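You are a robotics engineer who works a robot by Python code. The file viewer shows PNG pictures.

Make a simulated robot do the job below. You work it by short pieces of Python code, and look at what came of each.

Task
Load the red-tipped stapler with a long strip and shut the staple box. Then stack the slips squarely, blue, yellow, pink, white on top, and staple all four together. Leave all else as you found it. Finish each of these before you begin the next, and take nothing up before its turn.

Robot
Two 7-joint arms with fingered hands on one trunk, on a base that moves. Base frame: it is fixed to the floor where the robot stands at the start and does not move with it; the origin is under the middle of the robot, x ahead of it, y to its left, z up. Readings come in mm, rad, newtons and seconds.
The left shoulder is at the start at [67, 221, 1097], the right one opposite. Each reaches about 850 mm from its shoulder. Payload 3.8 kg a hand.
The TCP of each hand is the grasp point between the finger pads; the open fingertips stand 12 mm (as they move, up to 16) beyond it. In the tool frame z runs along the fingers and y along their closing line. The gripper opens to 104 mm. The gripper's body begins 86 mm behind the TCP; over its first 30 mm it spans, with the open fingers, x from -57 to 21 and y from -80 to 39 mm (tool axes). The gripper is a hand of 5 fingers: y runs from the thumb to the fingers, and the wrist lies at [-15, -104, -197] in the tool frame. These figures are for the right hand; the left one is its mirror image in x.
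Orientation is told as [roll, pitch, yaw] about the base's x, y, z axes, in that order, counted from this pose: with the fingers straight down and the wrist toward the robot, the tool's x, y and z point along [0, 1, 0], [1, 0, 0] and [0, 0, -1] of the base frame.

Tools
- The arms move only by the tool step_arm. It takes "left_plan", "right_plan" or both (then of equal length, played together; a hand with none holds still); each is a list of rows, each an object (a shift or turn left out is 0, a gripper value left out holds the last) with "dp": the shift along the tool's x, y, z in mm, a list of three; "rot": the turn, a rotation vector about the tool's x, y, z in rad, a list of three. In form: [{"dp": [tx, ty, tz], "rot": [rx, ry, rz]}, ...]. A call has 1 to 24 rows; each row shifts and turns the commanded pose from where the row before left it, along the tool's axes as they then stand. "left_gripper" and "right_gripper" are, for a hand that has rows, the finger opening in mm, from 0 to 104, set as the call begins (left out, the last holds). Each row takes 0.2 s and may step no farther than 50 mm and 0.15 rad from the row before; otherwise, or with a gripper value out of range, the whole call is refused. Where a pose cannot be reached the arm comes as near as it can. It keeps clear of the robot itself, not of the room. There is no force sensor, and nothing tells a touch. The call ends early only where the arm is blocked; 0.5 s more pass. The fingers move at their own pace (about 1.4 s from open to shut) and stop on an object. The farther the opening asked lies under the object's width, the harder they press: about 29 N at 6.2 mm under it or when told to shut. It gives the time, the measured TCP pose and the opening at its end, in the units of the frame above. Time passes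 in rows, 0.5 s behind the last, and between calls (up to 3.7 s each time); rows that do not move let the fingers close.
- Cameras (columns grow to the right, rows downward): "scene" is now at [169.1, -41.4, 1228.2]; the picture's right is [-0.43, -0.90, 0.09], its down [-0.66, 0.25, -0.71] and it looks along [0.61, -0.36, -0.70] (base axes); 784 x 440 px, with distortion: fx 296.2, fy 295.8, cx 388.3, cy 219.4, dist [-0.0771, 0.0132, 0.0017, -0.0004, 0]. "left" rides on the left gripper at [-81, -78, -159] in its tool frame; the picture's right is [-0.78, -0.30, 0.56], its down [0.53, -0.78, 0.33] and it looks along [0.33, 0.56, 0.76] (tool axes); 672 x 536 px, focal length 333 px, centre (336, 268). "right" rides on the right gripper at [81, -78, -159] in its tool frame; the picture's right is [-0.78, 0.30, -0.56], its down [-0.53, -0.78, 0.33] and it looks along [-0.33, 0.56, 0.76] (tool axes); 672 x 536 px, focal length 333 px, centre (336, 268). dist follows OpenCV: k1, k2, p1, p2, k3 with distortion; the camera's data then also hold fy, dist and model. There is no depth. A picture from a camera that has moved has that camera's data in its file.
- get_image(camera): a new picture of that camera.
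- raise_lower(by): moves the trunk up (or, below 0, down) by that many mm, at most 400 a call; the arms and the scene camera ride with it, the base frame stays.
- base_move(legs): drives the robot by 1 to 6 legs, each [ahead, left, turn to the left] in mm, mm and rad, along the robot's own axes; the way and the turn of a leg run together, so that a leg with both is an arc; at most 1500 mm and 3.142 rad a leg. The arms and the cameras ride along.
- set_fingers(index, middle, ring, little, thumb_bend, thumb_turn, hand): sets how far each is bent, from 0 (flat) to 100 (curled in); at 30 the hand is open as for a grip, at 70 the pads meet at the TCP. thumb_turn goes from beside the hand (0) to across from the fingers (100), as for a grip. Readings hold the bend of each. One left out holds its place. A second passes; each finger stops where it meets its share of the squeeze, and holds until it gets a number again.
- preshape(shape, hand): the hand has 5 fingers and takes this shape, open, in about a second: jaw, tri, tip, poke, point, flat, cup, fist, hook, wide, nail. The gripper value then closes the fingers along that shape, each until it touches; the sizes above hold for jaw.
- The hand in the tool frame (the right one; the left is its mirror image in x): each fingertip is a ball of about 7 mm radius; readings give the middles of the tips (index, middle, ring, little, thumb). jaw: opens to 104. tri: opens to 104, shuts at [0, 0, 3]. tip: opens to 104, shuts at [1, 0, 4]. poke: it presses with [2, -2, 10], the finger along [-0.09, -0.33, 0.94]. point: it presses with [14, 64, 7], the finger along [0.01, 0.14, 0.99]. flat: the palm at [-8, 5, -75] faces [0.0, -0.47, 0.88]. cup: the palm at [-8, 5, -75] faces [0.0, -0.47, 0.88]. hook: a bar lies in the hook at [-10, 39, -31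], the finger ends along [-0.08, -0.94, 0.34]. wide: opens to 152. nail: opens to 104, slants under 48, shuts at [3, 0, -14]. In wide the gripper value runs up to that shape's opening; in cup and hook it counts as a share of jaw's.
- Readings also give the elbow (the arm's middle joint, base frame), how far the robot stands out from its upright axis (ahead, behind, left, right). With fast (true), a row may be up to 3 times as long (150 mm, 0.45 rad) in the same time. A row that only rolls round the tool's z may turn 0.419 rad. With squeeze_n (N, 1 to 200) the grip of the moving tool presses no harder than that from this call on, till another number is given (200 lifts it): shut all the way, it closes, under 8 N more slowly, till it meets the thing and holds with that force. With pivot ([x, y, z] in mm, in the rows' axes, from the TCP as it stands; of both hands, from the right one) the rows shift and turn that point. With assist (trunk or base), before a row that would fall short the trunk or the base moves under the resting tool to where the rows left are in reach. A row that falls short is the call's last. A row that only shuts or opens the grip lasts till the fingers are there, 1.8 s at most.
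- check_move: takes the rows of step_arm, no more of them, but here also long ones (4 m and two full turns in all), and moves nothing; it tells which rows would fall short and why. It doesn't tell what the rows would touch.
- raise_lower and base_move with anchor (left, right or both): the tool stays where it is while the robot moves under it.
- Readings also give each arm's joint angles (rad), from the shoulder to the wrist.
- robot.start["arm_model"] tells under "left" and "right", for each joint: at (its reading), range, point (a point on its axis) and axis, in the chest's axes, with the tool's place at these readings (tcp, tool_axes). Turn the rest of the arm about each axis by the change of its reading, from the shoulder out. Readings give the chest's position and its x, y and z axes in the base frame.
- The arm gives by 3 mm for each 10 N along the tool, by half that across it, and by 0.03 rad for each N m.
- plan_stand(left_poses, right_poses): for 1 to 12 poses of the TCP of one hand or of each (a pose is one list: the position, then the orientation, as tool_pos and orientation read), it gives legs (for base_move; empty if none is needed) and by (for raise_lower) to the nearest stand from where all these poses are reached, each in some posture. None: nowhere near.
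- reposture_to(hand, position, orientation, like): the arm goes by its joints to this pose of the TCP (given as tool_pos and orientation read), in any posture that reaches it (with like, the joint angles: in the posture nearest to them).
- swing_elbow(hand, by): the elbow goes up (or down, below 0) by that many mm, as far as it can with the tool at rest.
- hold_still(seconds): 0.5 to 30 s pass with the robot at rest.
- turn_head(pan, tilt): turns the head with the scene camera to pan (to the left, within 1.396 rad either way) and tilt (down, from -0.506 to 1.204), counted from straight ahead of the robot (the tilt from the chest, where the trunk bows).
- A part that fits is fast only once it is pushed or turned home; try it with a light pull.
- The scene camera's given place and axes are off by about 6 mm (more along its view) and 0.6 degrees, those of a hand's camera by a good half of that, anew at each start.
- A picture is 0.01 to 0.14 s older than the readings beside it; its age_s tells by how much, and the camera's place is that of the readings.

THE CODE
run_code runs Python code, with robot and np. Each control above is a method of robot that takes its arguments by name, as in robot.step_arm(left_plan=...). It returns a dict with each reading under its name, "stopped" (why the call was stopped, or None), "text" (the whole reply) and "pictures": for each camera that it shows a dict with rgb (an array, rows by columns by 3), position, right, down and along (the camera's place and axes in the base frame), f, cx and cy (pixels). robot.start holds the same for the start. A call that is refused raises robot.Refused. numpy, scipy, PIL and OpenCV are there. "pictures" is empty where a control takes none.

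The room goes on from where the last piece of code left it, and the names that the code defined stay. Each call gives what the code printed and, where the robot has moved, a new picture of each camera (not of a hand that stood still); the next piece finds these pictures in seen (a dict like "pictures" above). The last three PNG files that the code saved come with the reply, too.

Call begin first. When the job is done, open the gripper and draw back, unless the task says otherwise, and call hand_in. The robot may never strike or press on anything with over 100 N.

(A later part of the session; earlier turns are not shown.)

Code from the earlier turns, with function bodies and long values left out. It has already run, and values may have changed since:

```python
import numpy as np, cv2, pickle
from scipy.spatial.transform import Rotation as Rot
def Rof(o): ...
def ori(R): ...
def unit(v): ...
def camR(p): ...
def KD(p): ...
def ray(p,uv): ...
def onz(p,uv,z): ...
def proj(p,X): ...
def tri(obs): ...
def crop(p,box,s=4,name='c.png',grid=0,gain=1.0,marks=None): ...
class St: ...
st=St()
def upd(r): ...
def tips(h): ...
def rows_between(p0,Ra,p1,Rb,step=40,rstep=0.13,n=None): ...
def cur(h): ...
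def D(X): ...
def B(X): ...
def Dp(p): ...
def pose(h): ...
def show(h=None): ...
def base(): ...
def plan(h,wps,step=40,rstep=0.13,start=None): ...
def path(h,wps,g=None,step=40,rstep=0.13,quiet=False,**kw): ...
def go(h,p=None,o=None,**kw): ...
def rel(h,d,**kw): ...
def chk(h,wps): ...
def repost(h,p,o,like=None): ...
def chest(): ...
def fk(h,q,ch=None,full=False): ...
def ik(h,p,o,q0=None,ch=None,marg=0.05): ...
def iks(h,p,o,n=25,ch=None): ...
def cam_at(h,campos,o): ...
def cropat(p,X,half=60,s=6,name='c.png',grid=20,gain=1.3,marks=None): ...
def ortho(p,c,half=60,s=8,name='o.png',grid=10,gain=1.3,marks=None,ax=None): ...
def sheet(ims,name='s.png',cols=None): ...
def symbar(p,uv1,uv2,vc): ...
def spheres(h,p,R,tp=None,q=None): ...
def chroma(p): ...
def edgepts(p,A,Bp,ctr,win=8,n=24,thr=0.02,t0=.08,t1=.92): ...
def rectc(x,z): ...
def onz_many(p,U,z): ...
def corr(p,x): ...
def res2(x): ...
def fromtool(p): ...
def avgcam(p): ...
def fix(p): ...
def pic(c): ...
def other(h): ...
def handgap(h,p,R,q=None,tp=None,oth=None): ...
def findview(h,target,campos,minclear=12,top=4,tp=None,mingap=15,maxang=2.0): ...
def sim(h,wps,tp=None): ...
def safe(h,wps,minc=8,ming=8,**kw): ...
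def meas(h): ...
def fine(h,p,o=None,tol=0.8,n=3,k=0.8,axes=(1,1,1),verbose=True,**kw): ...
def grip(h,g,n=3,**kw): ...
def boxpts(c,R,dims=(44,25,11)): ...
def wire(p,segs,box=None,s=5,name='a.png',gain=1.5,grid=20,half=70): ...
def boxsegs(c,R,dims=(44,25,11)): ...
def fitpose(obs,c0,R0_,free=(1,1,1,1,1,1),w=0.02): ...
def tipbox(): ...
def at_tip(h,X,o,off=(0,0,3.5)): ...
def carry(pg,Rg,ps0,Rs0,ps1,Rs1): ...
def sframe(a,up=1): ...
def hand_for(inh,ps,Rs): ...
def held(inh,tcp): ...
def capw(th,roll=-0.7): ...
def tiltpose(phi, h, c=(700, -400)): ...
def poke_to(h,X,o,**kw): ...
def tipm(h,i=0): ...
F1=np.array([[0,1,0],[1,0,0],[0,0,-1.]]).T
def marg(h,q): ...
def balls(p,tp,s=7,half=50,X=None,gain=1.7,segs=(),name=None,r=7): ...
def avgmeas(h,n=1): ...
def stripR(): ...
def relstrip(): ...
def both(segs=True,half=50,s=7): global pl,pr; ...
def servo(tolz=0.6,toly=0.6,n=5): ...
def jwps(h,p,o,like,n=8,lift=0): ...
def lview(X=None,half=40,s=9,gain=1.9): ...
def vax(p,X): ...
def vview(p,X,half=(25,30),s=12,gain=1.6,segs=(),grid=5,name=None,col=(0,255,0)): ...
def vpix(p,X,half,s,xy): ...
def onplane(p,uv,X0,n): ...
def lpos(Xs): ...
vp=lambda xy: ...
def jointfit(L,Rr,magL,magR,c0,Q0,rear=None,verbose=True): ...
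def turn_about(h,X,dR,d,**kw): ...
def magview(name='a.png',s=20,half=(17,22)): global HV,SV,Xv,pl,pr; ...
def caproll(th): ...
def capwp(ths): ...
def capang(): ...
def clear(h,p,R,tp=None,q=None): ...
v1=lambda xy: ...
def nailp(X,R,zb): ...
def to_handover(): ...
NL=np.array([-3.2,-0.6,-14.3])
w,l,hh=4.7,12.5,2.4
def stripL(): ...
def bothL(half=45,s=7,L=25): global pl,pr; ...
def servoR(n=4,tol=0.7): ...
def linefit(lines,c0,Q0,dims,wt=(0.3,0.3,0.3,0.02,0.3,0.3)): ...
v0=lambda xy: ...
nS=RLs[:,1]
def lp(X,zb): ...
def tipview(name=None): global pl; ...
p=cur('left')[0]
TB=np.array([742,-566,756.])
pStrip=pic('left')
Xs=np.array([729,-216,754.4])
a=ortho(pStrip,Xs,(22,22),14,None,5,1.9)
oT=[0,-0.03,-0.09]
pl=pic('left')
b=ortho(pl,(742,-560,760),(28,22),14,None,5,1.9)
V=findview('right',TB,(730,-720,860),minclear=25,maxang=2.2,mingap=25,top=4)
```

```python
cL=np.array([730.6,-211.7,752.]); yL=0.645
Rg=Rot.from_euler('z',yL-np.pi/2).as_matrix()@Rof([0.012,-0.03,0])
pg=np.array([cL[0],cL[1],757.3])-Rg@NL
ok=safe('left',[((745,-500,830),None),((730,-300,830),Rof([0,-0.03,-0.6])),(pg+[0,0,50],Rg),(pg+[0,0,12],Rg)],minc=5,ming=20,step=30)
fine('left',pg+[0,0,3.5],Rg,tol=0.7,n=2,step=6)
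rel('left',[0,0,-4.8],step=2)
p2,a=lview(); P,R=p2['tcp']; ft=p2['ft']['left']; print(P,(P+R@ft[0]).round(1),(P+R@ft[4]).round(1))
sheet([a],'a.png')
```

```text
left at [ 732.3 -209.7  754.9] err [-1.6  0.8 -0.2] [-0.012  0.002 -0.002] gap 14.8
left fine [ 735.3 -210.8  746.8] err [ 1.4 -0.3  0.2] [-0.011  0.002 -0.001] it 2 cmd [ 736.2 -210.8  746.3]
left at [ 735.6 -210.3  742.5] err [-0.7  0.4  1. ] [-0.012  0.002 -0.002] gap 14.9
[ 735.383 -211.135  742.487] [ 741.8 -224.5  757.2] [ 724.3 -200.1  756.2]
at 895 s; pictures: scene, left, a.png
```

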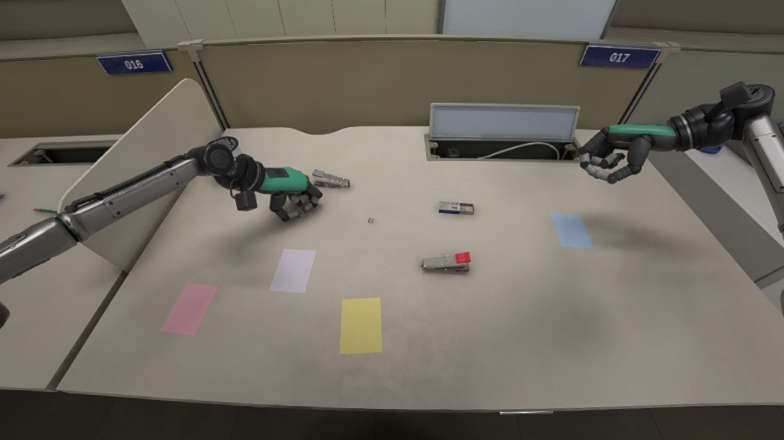

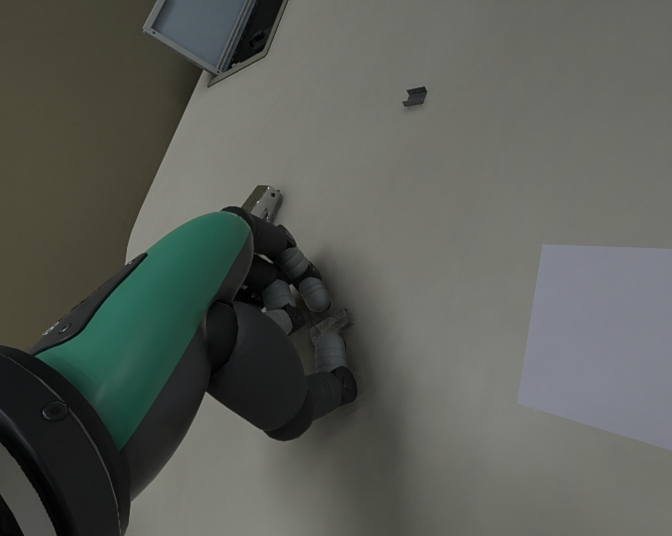

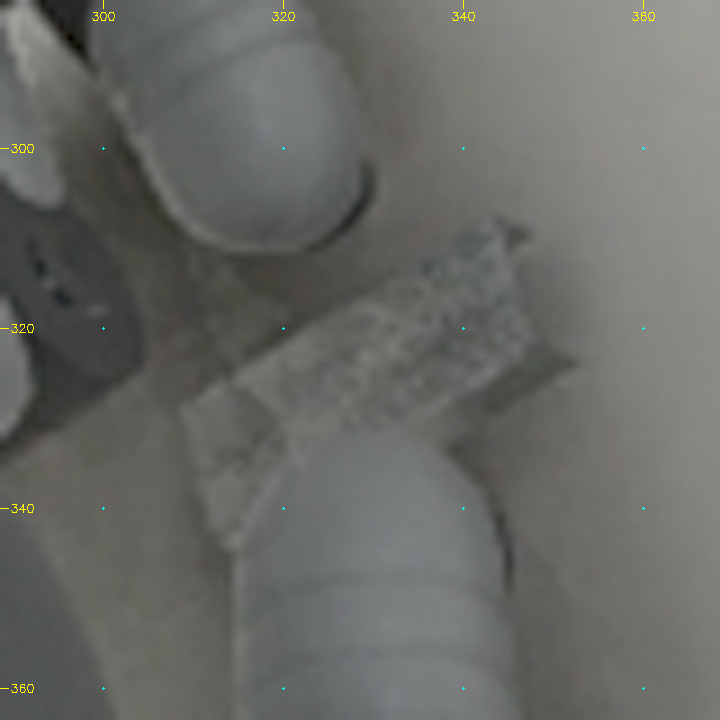

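```python
grip('left',0,6,squeeze_n=3)
rel('left',[0,0,16],step=4)
SLp=np.array([-2.6,-2.4,-8.6]); Rt=Rot.from_euler('z',-0.097).as_matrix()@Rof([0.012,-0.03,0])
XT=np.array([746.7,-566.7,760.3+2.4])
pt=XT-Rt@SLp
if st.r['left_finger_gap']>3:
    ok=safe('left',[((738,-260,772),None),((745,-470,776),Rt),(pt+[0,0,16],Rt),(pt+[1.5,0,2],Rt)],minc=-3,ming=15,step=25,rstep=0.1)
pl=pic('left'); print(pl['tcp'][0],pt,st.r['left_finger_gap'],pl['ft']['left'][[0,4]])
crop(pl,(285,280,385,370),11,'a.png',10,1.9);
```

```text
left gap 5.4 idx [-4.1, 8.4, -14.2] thumb [-2.9, -11.5, -16.0] pos [ 735.6 -210.7  742.6]
left at [ 735.2 -211.2  757.9] err [-1.  -0.4  0.4] [-0.011  0.002 -0.001] gap 4.3
left at [ 750.4 -565.4  762.2] err [-0.7 -1.1  6. ] [-0.005 -0.003 -0.007] gap 3.8
[ 750.472 -565.34   761.382] [ 749.605 -564.267  754.208] 3.8 [[ -4.    8.7 -12.4]
 [ -3.2 -12.1 -14.8]]
at 902 s; pictures: scene, left, a.png
```

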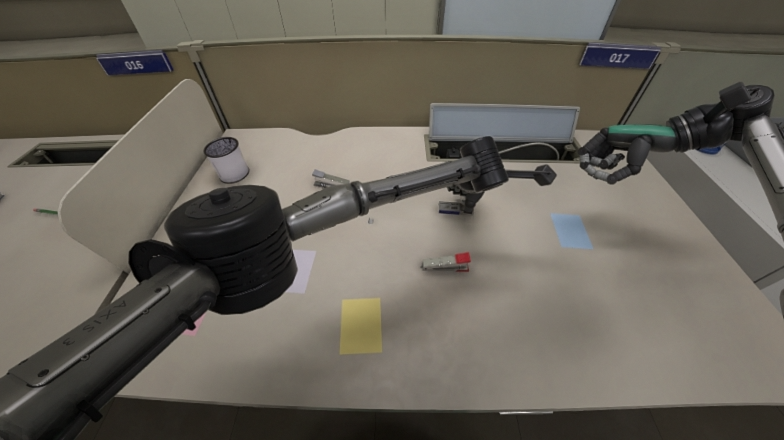

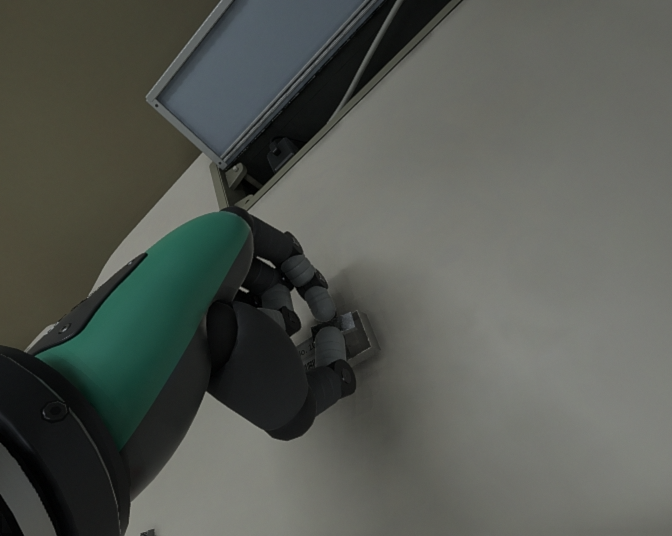

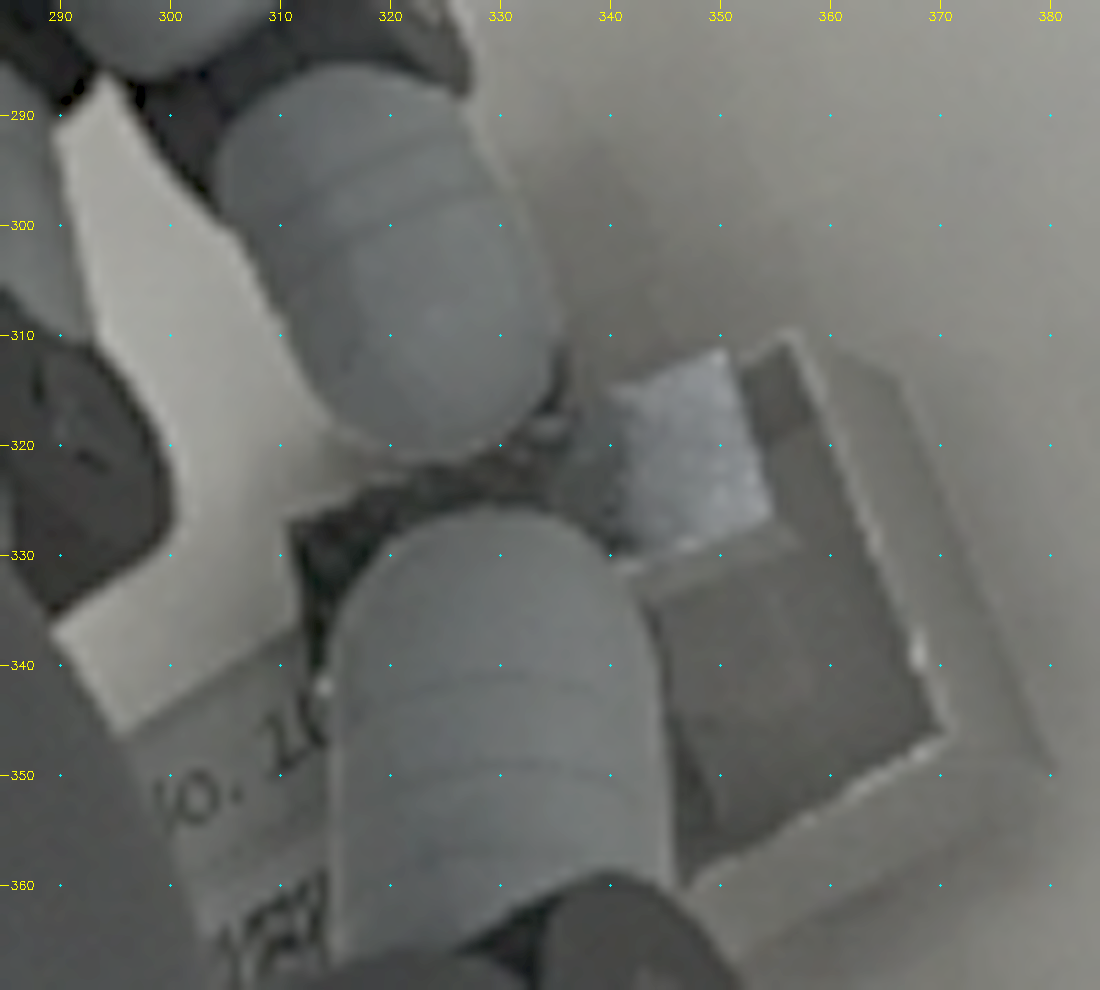

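```python
Pl,Rl=pl['tcp']
obs=[(pl,(w,-l,hh),(350,311.2)),(pl,(-w,-l,hh),(354.7,326.5)),(pl,(-w,-l,-hh),(357.5,329)),(pl,(w,l,hh),(310.8,327.2))]
c0=Pl+Rl@np.array([-3,-2.4,-7.2])
c,Rq=fitpose(obs,c0,Rot.from_euler('z',-0.097).as_matrix(),free=(1,1,0,1,1,1),w=0.03); print(c,Rot.from_matrix(Rq).as_euler('xyz'),Rl.T@(c-Pl))
A=onz(pl,(356.5,309.5),760); Bq=onz(pl,(370.5,346.5),760); print(A,Bq)
eT=np.array([np.cos(-0.097),np.sin(-0.097),0]); nT=np.array([-eT[1],eT[0],0])
XT=(A+Bq)/2+eT*5.0+nT*14.9; print(XT)
```

```text
px res 0.24
[ 746.65  -568.059  768.48 ] [ 0.172 -0.013 -0.191] [-3.055 -3.283 -7.23 ]
[ 752.42  -581.963  760.   ] [ 729.067 -579.512  760.   ]
[ 747.163 -566.392  760.   ]
at 902 s; pictures: none, as the robot has not moved
```

```python
turn_about('left',c,Rot.from_rotvec([-0.14,0,0.06]).as_matrix(),[0.2,1.6,-5.0],rstep=0.06,step=4)
pl=pic('left'); print(pl['tcp'][0],st.r['left_finger_gap'])
crop(pl,(285,280,385,370),11,'a.png',10,1.9);
```

```text
left at [ 749.6 -564.5  753.8] err [-1.5 -0.4  3. ] [-0.008 -0.004 -0.001] gap 3.8
[ 749.7   -564.349  754.165] 3.8
at 903 s; pictures: scene, left, a.png
```

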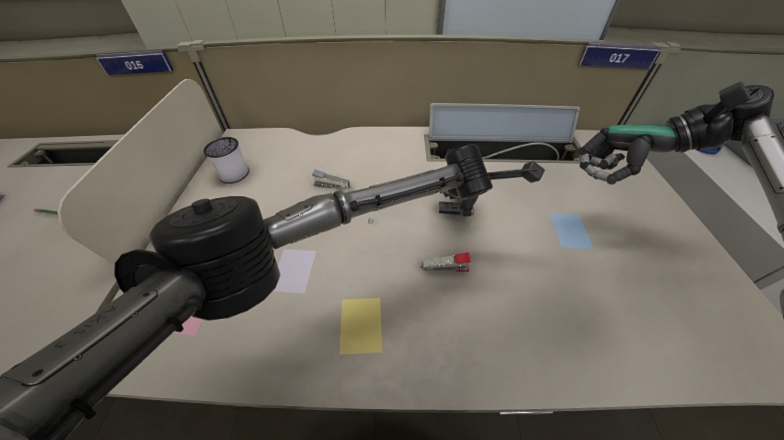

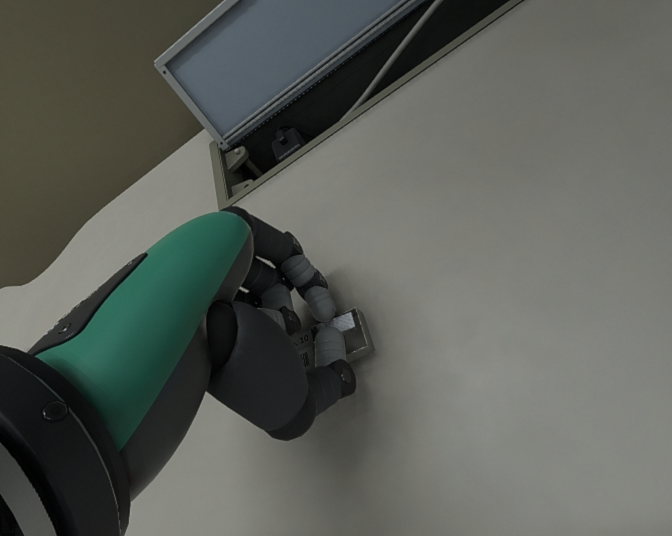

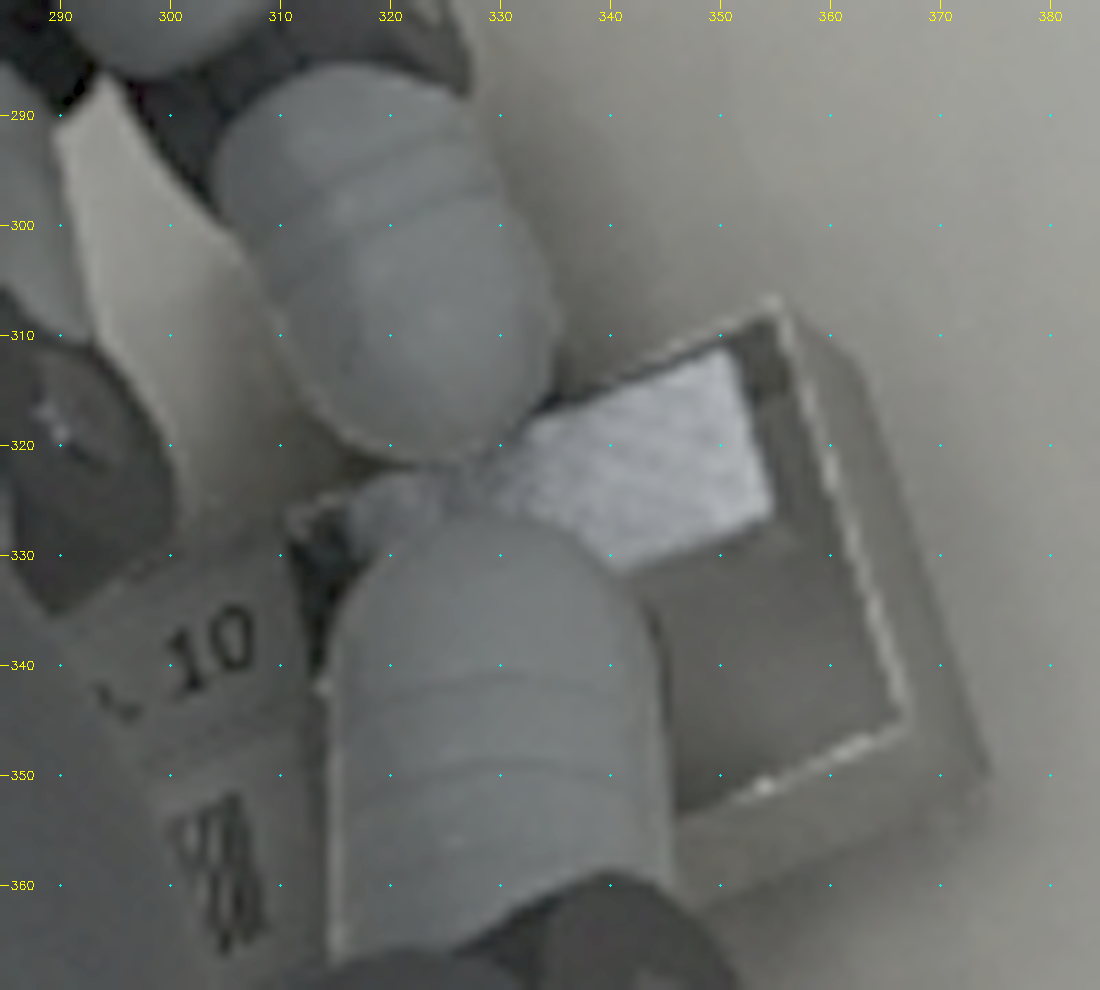

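```python
SLp=Rl.T@(c-Pl); SLR=Rl.T@Rq
Pl2,Rl2=pl['tcp']; c2=Pl2+Rl2@SLp; Q2=Rl2@SLR
A=onz(pl,(355,306.7),760); Bq=onz(pl,(366.8,345.5),760); M=(A+Bq)/2
print(c2,Rot.from_matrix(Q2).as_euler('xyz'),A,Bq,'across',(c2-M)@eT,'along',(c2-M)@nT)
d=np.array([5.0-(c2-M)@eT,14.6-(c2-M)@nT]); print(d)
if np.abs(d).max()>0.9: rel('left',eT*d[0]+nT*d[1],quiet=True)
pl=pic('left'); a=crop(pl,(285,280,385,370),7,None,10,1.9)
grip('left',13,3)
rel('left',[0,12,30],step=10)
pl=pic('left'); b=ortho(pl,(742,-560,756),(28,22),13,None,5,1.9)
sheet([a,b],'a.png')
```

```text
[ 746.028 -566.275  761.593] [ 0.03  -0.036 -0.12 ] [ 752.087 -581.842  760.   ] [ 728.623 -579.606  760.   ] across 4.246721852975812 along 14.930982771382302
[ 0.753 -0.331]
left gap 13.7 idx [-3.1, 14.9, -12.9] thumb [-2.9, -15.2, -14.8] pos [ 749.5 -564.5  755.6]
left at [ 750.3 -551.5  785.5] err [-0.8  0.7  4.7] [-0.007 -0.006  0.001] gap 13.7
at 906 s; pictures: scene, left, a.png
```

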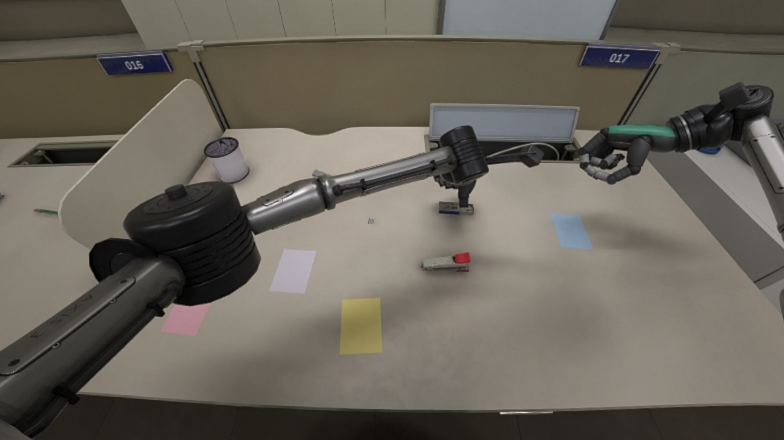

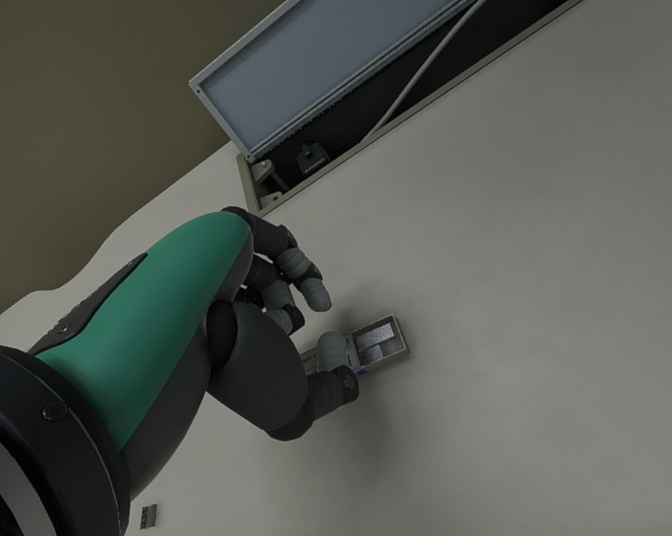

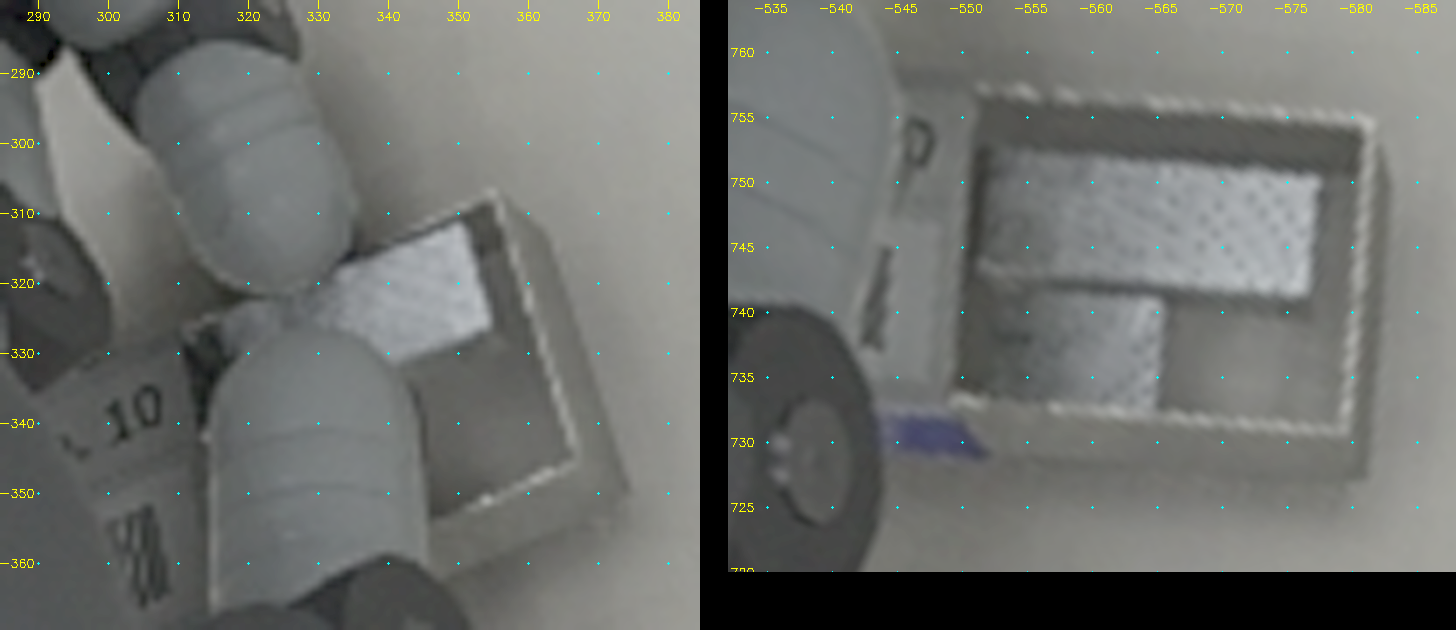

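```python
ok=safe('left',[((745,-480,830),None),((690,-250,880),Rof([-0.2,-0.1,-0.4])),((670,-170,890),Rof([-0.3,-0.2,-0.5]))],minc=15,ming=20)
grip('right',20,2)
RN=Rof([0,0,-0.15]); Xs=np.array([710.6,-362.3,751.0])
ok=safe('right',[((690,-520,850),Rof([0.3,0,0.2])),(nailp(Xs+[0,-25,0],RN,800),RN)],minc=15,ming=20)
pr=pic('right'); a=ortho(pr,(710,-362,753.5),(18,18),16,None,5,1.5)
ok=safe('right',[(nailp(Xs,RN,772),RN)],minc=5,ming=20,step=15)
fine('right',nailp(Xs,RN,762),RN,tol=0.6,n=2,step=5)
pr=pic('right'); b=ortho(pr,(710,-362,753.5),(18,18),16,None,5,1.5)
P,R=pr['tcp']; print(P,[(P+R@pr['ft']['right'][i]).round(1) for i in (0,4)])
sheet([a,b],'a.png')
```

```text
left at [ 668.9 -169.9  888.2] err [-1.1  0.1 -1.8] [-0.011 -0.008 -0.004] gap 13.7
right gap 19.3 idx [3.1, 17.1, -13.9] thumb [2.3, -18.0, -15.6] pos [ 700.2 -759.6  878.6]
right at [ 714.  -387.9  786. ] err [ 2.9  2.5 -0. ] [-0.006  0.001 -0.004] gap 19.4
right at [ 713.8 -365.9  757.4] err [ 2.6 -0.5 -0.6] [-0.005 -0.    -0.002] gap 19.4
right at [ 712.5 -365.5  746.9] err [ 3.3 -0.4 -1.1] [-0.003 -0.001 -0.002] gap 19.4
right fine [ 712.  -364.7  747.8] err [ 0.9  0.7 -0.2] [-0.003  0.001 -0.002] it 2 cmd [ 709.2 -365.1  748. ]
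[ 712.026 -364.683  747.786] [array([ 729.4, -364.2,  761.7]), array([ 694.6, -359.6,  763.4])]
at 916 s; pictures: scene, right, left, a.png
```

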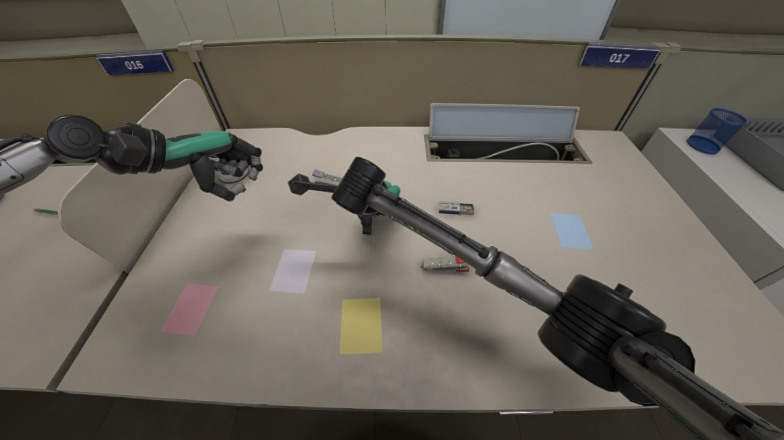

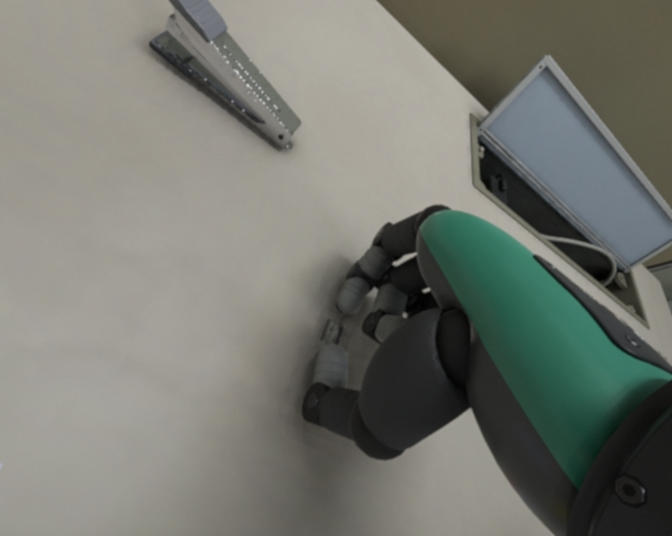

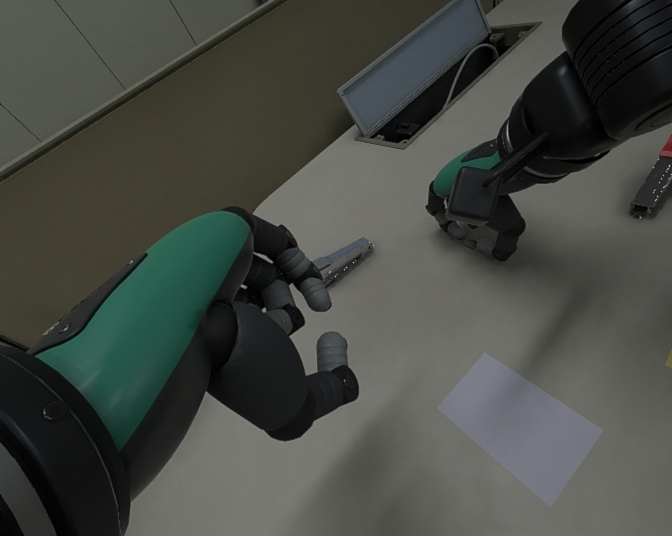

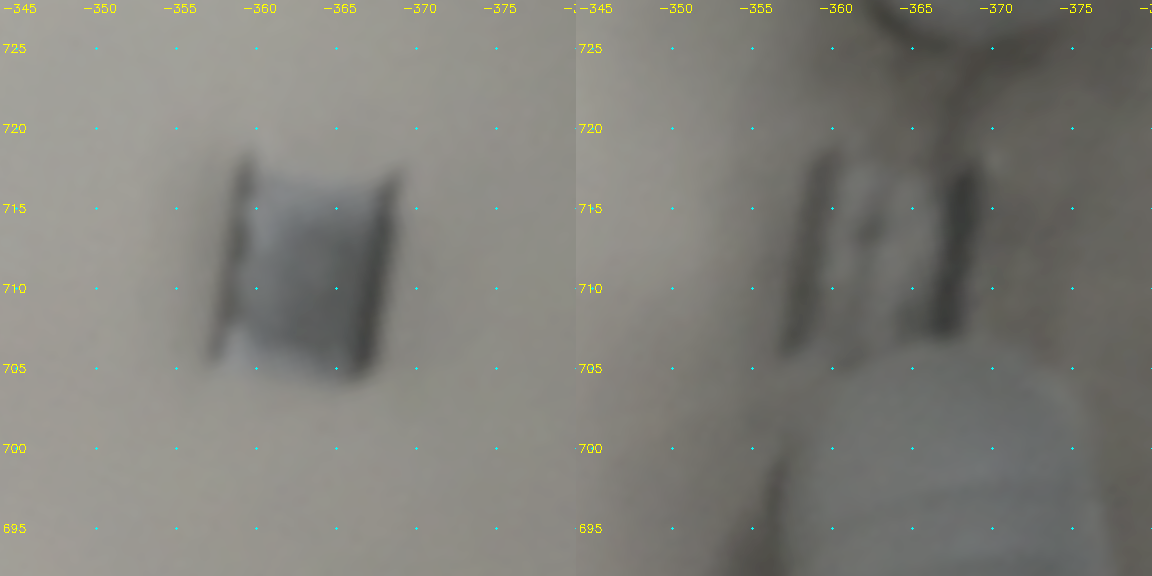

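```python
LS=13.0
SR=np.array([3.3,-1.0,-6.2]); Xs=np.array([711.8,-363.8,751.1])
fine('right',Xs-RN@SR,RN,tol=0.5,n=4,step=3)
pr=pic('right'); P,R=pr['tcp']
sheet([wire(pr,boxsegs(P+R@SR,R,(9.4,LS,4.8)),s=11,name=None,half=30,gain=1.6),cropat(pr,P+R@SR,30,11,None,20,1.6)],'a.png')
```

```text
right fine [ 712.5 -366.9  745.8] err [0.2 0.4 0.9] [-0.003 -0.    -0.002] it 4 cmd [ 710.6 -367.9  744.5]
at 918 s; pictures: scene, a.png
```

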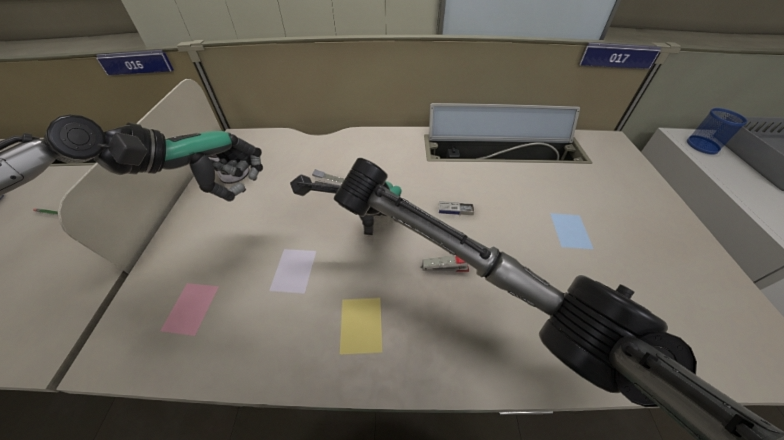

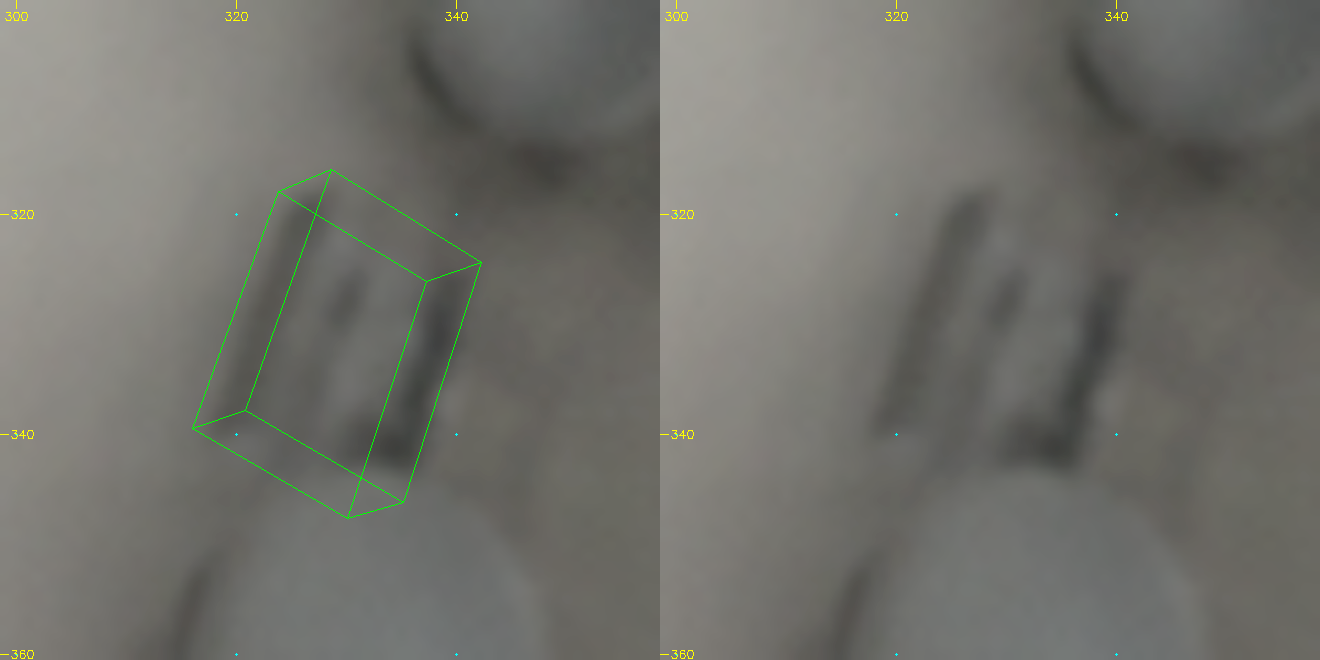

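```python
rel('right',[0,-0.5,-1.2],quiet=True); print(meas('right')[0])
grip('right',0,6,squeeze_n=3)
rel('right',[0,0,7],step=2)
pr=pic('right'); P,R=pr['tcp']; a=wire(pr,boxsegs(P+R@SR,R,(9.4,LS,4.8)),s=11,name=None,half=30,gain=1.6)
X=P+R@SR
turn_about('right',X,Rot.from_rotvec([-0.35,0,0]).as_matrix(),[0,0,2],rstep=0.1)
turn_about('right',X,Rot.from_rotvec([0.35,0,0]).as_matrix(),[0,0,0],rstep=0.1)
upd(robot.hold_still(seconds=6))
pr=pic('right'); P,R=pr['tcp']; print(st.r['right_finger_gap'],pr['ft']['right'][[0,4]])
sheet([a,cropat(pr,P+R@SR,30,11,None,20,1.6)],'a.png')
```

```text
[ 711.929 -368.01   743.775]
right gap 7.6 idx [4.2, 10.0, -13.3] thumb [3.4, -14.2, -14.7] pos [ 712.6 -367.7  744.3]
right at [ 713.5 -369.6  749.7] err [ 2.9 -1.2 -0.6] [-0.003 -0.001 -0.002] gap 6.8
right at [ 712.2 -371.9  752.9] err [ 1.6 -1.7 -0.7] [-0.    -0.004  0.   ] gap 6.8
right at [ 713.6 -369.8  752.7] err [ 3.  -0.7  0.5] [-0.001 -0.003  0.001] gap 6.8
7.1 [[  4.4   9.8 -13. ]
 [  2.8 -14.  -15.3]]
at 931 s; pictures: scene, right, a.png
```

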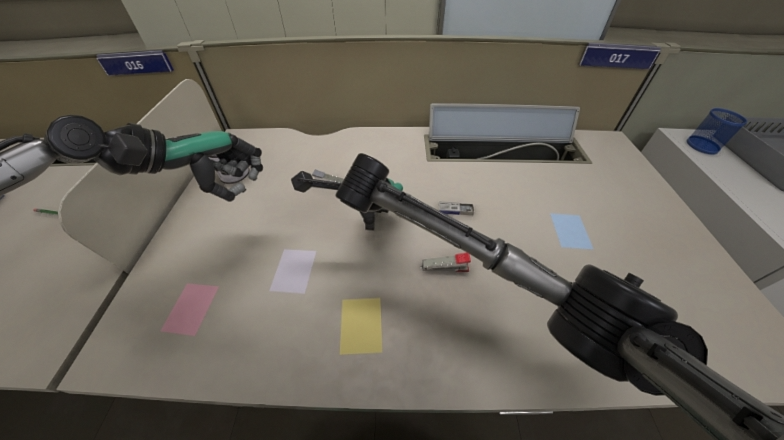

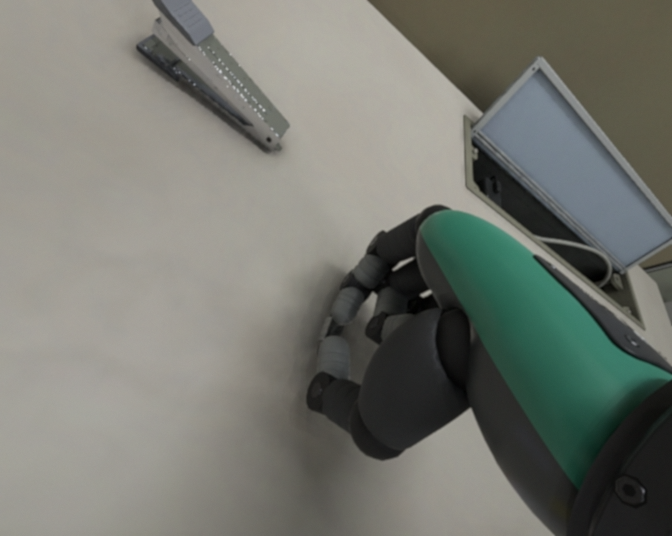

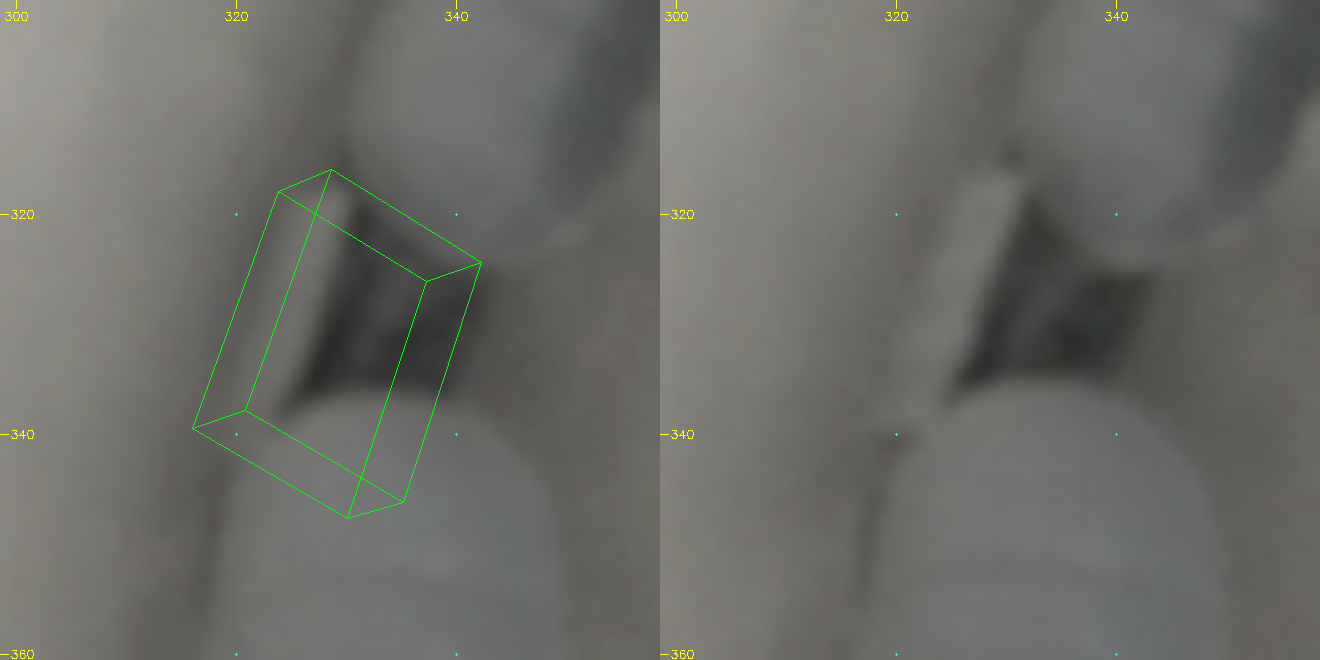

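```python
SR=np.array([3.0,-1.8,-7.2]); SRR=np.eye(3); SL=np.array([-3.0,-0.4,-13.0])
grip('left',16,2)
def both(segs=True,half=50,s=7):
    global pl,pr
    pl=pic('left'); pr=pic('right')
    P,R=pr['tcp']; Pl,Rl=pl['tcp']; X=P+R@SR
    tp=[P+R@pr['ft']['right'][i] for i in (0,4)]+[Pl+Rl@pl['ft']['left'][i] for i in (0,4)]
    sg=boxsegs(X,R@SRR,(9.4,LS,4.8)) if segs else ()
    sheet([balls(pr,tp,s,half,X,segs=sg),balls(pl,tp,s,half,X,segs=sg)],'a.png')
    sheet([balls(pr,[],s,half,X),balls(pl,[],s,half,X)],'b.png')
    print('piece in left tool',(Rl.T@(X-Pl)).round(1),'rot',Rot.from_matrix((R@SRR@F1).T@Rl).as_rotvec().round(3),'gaps',st.r['left_finger_gap'],st.r['right_finger_gap'])
to_handover()
both(half=30,s=11)
```

```text
left gap 16.5 idx [-3.1, 15.3, -14.3] thumb [-3.7, -15.7, -14.8] pos [ 667.8 -170.   888.9]
right at [ 671.4 -325.8  870.4] err [ 3.8  1.7 -0.6] [ 0.001  0.002 -0.001] gap 7.1
left at [ 656.3 -277.4  886.1] err [-1.9  3.1  1.6] [-0.012 -0.004  0.001] gap 16.5
left fine [ 670.9 -318.2  876.4] err [-0.8  0.3  1. ] [-0.011 -0.001  0.001] it 1 cmd [ 672.8 -319.4  875.6]
piece in left tool [-1.8 -0.7 15.8] rot [-0.089 -0.007 -0.002] gaps 16.5 7.1
at 941 s; pictures: scene, right, left, a.png, b.png
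```

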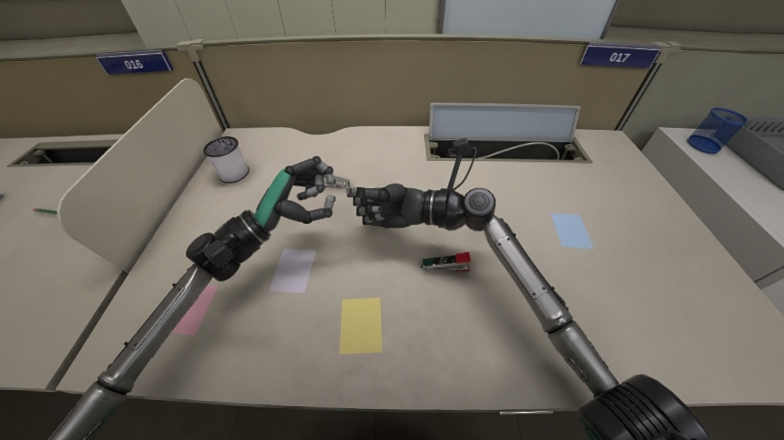

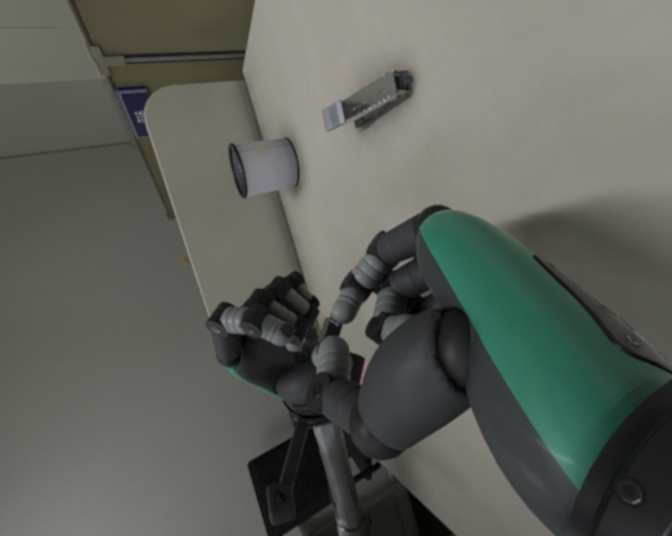

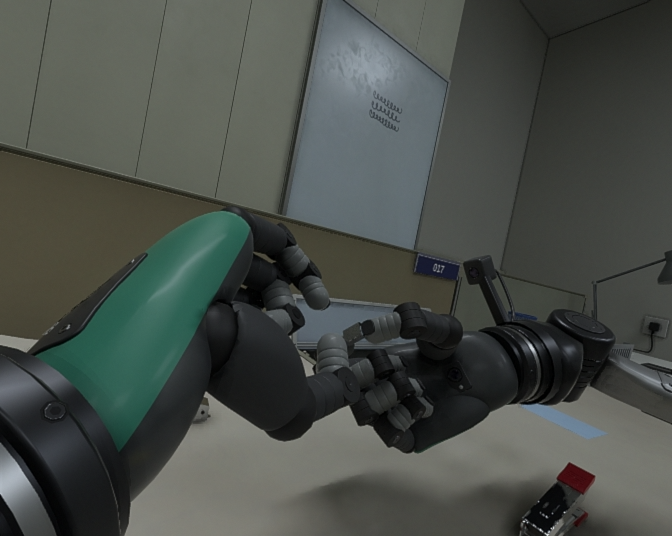

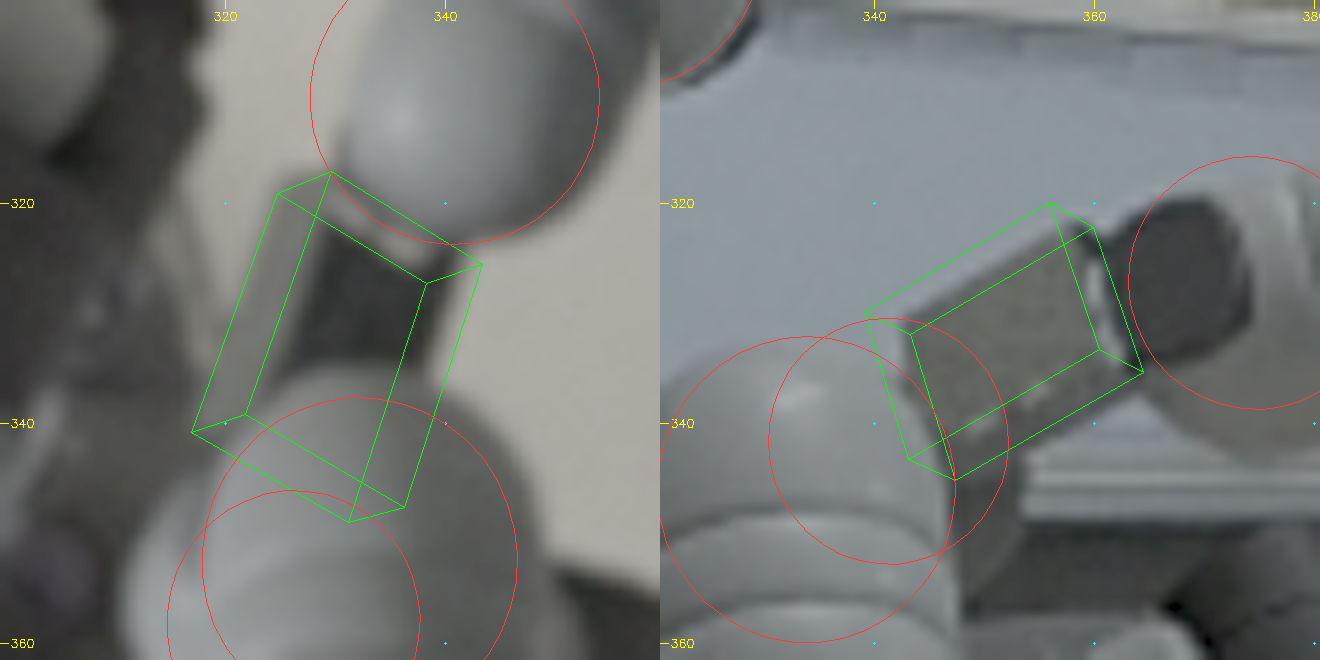

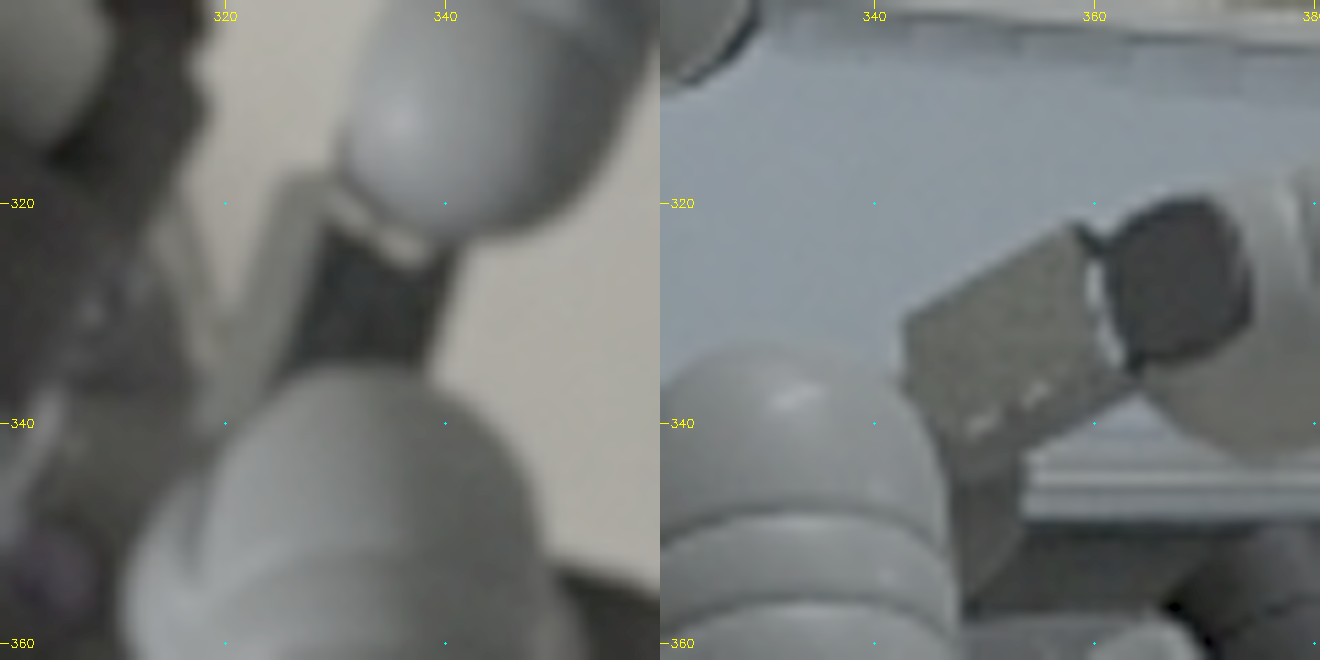

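```python
P,R=pr['tcp']; ls=6.4
obs=[(pr,(w,ls,hh),(324.7,318)),(pr,(w,ls,-hh),(330,317.3)),(pr,(-w,ls,-hh),(341.7,324.5)),(pr,(w,-ls,hh),(317,340.5)),
     (pl,(w,-ls,hh),(358,321.7)),(pl,(w,ls,hh),(342.3,331)),(pl,(-w,-ls,hh),(360.8,333.7)),(pl,(-w,-ls,-hh),(364.8,336.5))]
c,Rq=fitpose(obs,P+R@SR,R); SR=R.T@(c-P); SRR=R.T@Rq; LS=12.8; print(SR.round(1),Rot.from_matrix(SRR).as_rotvec())
X,Q=stripR(); RL=Q@F1@Rot.from_rotvec([-0.05,0,0]).as_matrix(); SL=np.array([-3.2,-0.5,-12.8]); pL=X-RL@SL
fine('left',pL-RL[:,2]*16,RL,tol=0.8,n=1,step=8,rstep=0.07)
servo(0.7,0.7,4)
both(half=40,s=9)
```

```text
px res 2.1
[ 3.2 -2.  -8.4] [-0.012  0.117 -0.071]
left at [ 676.1 -330.   873.3] err [-1.4  2.1  1.6] [-0.011 -0.001  0.001] gap 16.5
left fine [ 675.5 -329.6  873.7] err [-0.1  1.3  1. ] [-0.009 -0.001  0.002] it 1 cmd [ 677.5 -332.1  871.7]
[-2.8 -1.1  4.7]
left at [ 676.9 -345.7  866.7] err [-2.6  1.3  1. ] [-0.011 -0.001  0.001] gap 16.5
[ -2.5   0.  -12.2]
piece in left tool [ -2.5   0.  -12.2] rot [-0.058 -0.006 -0.001] gaps 16.5 7.1
at 944 s; pictures: scene, left, a.png, b.png
```

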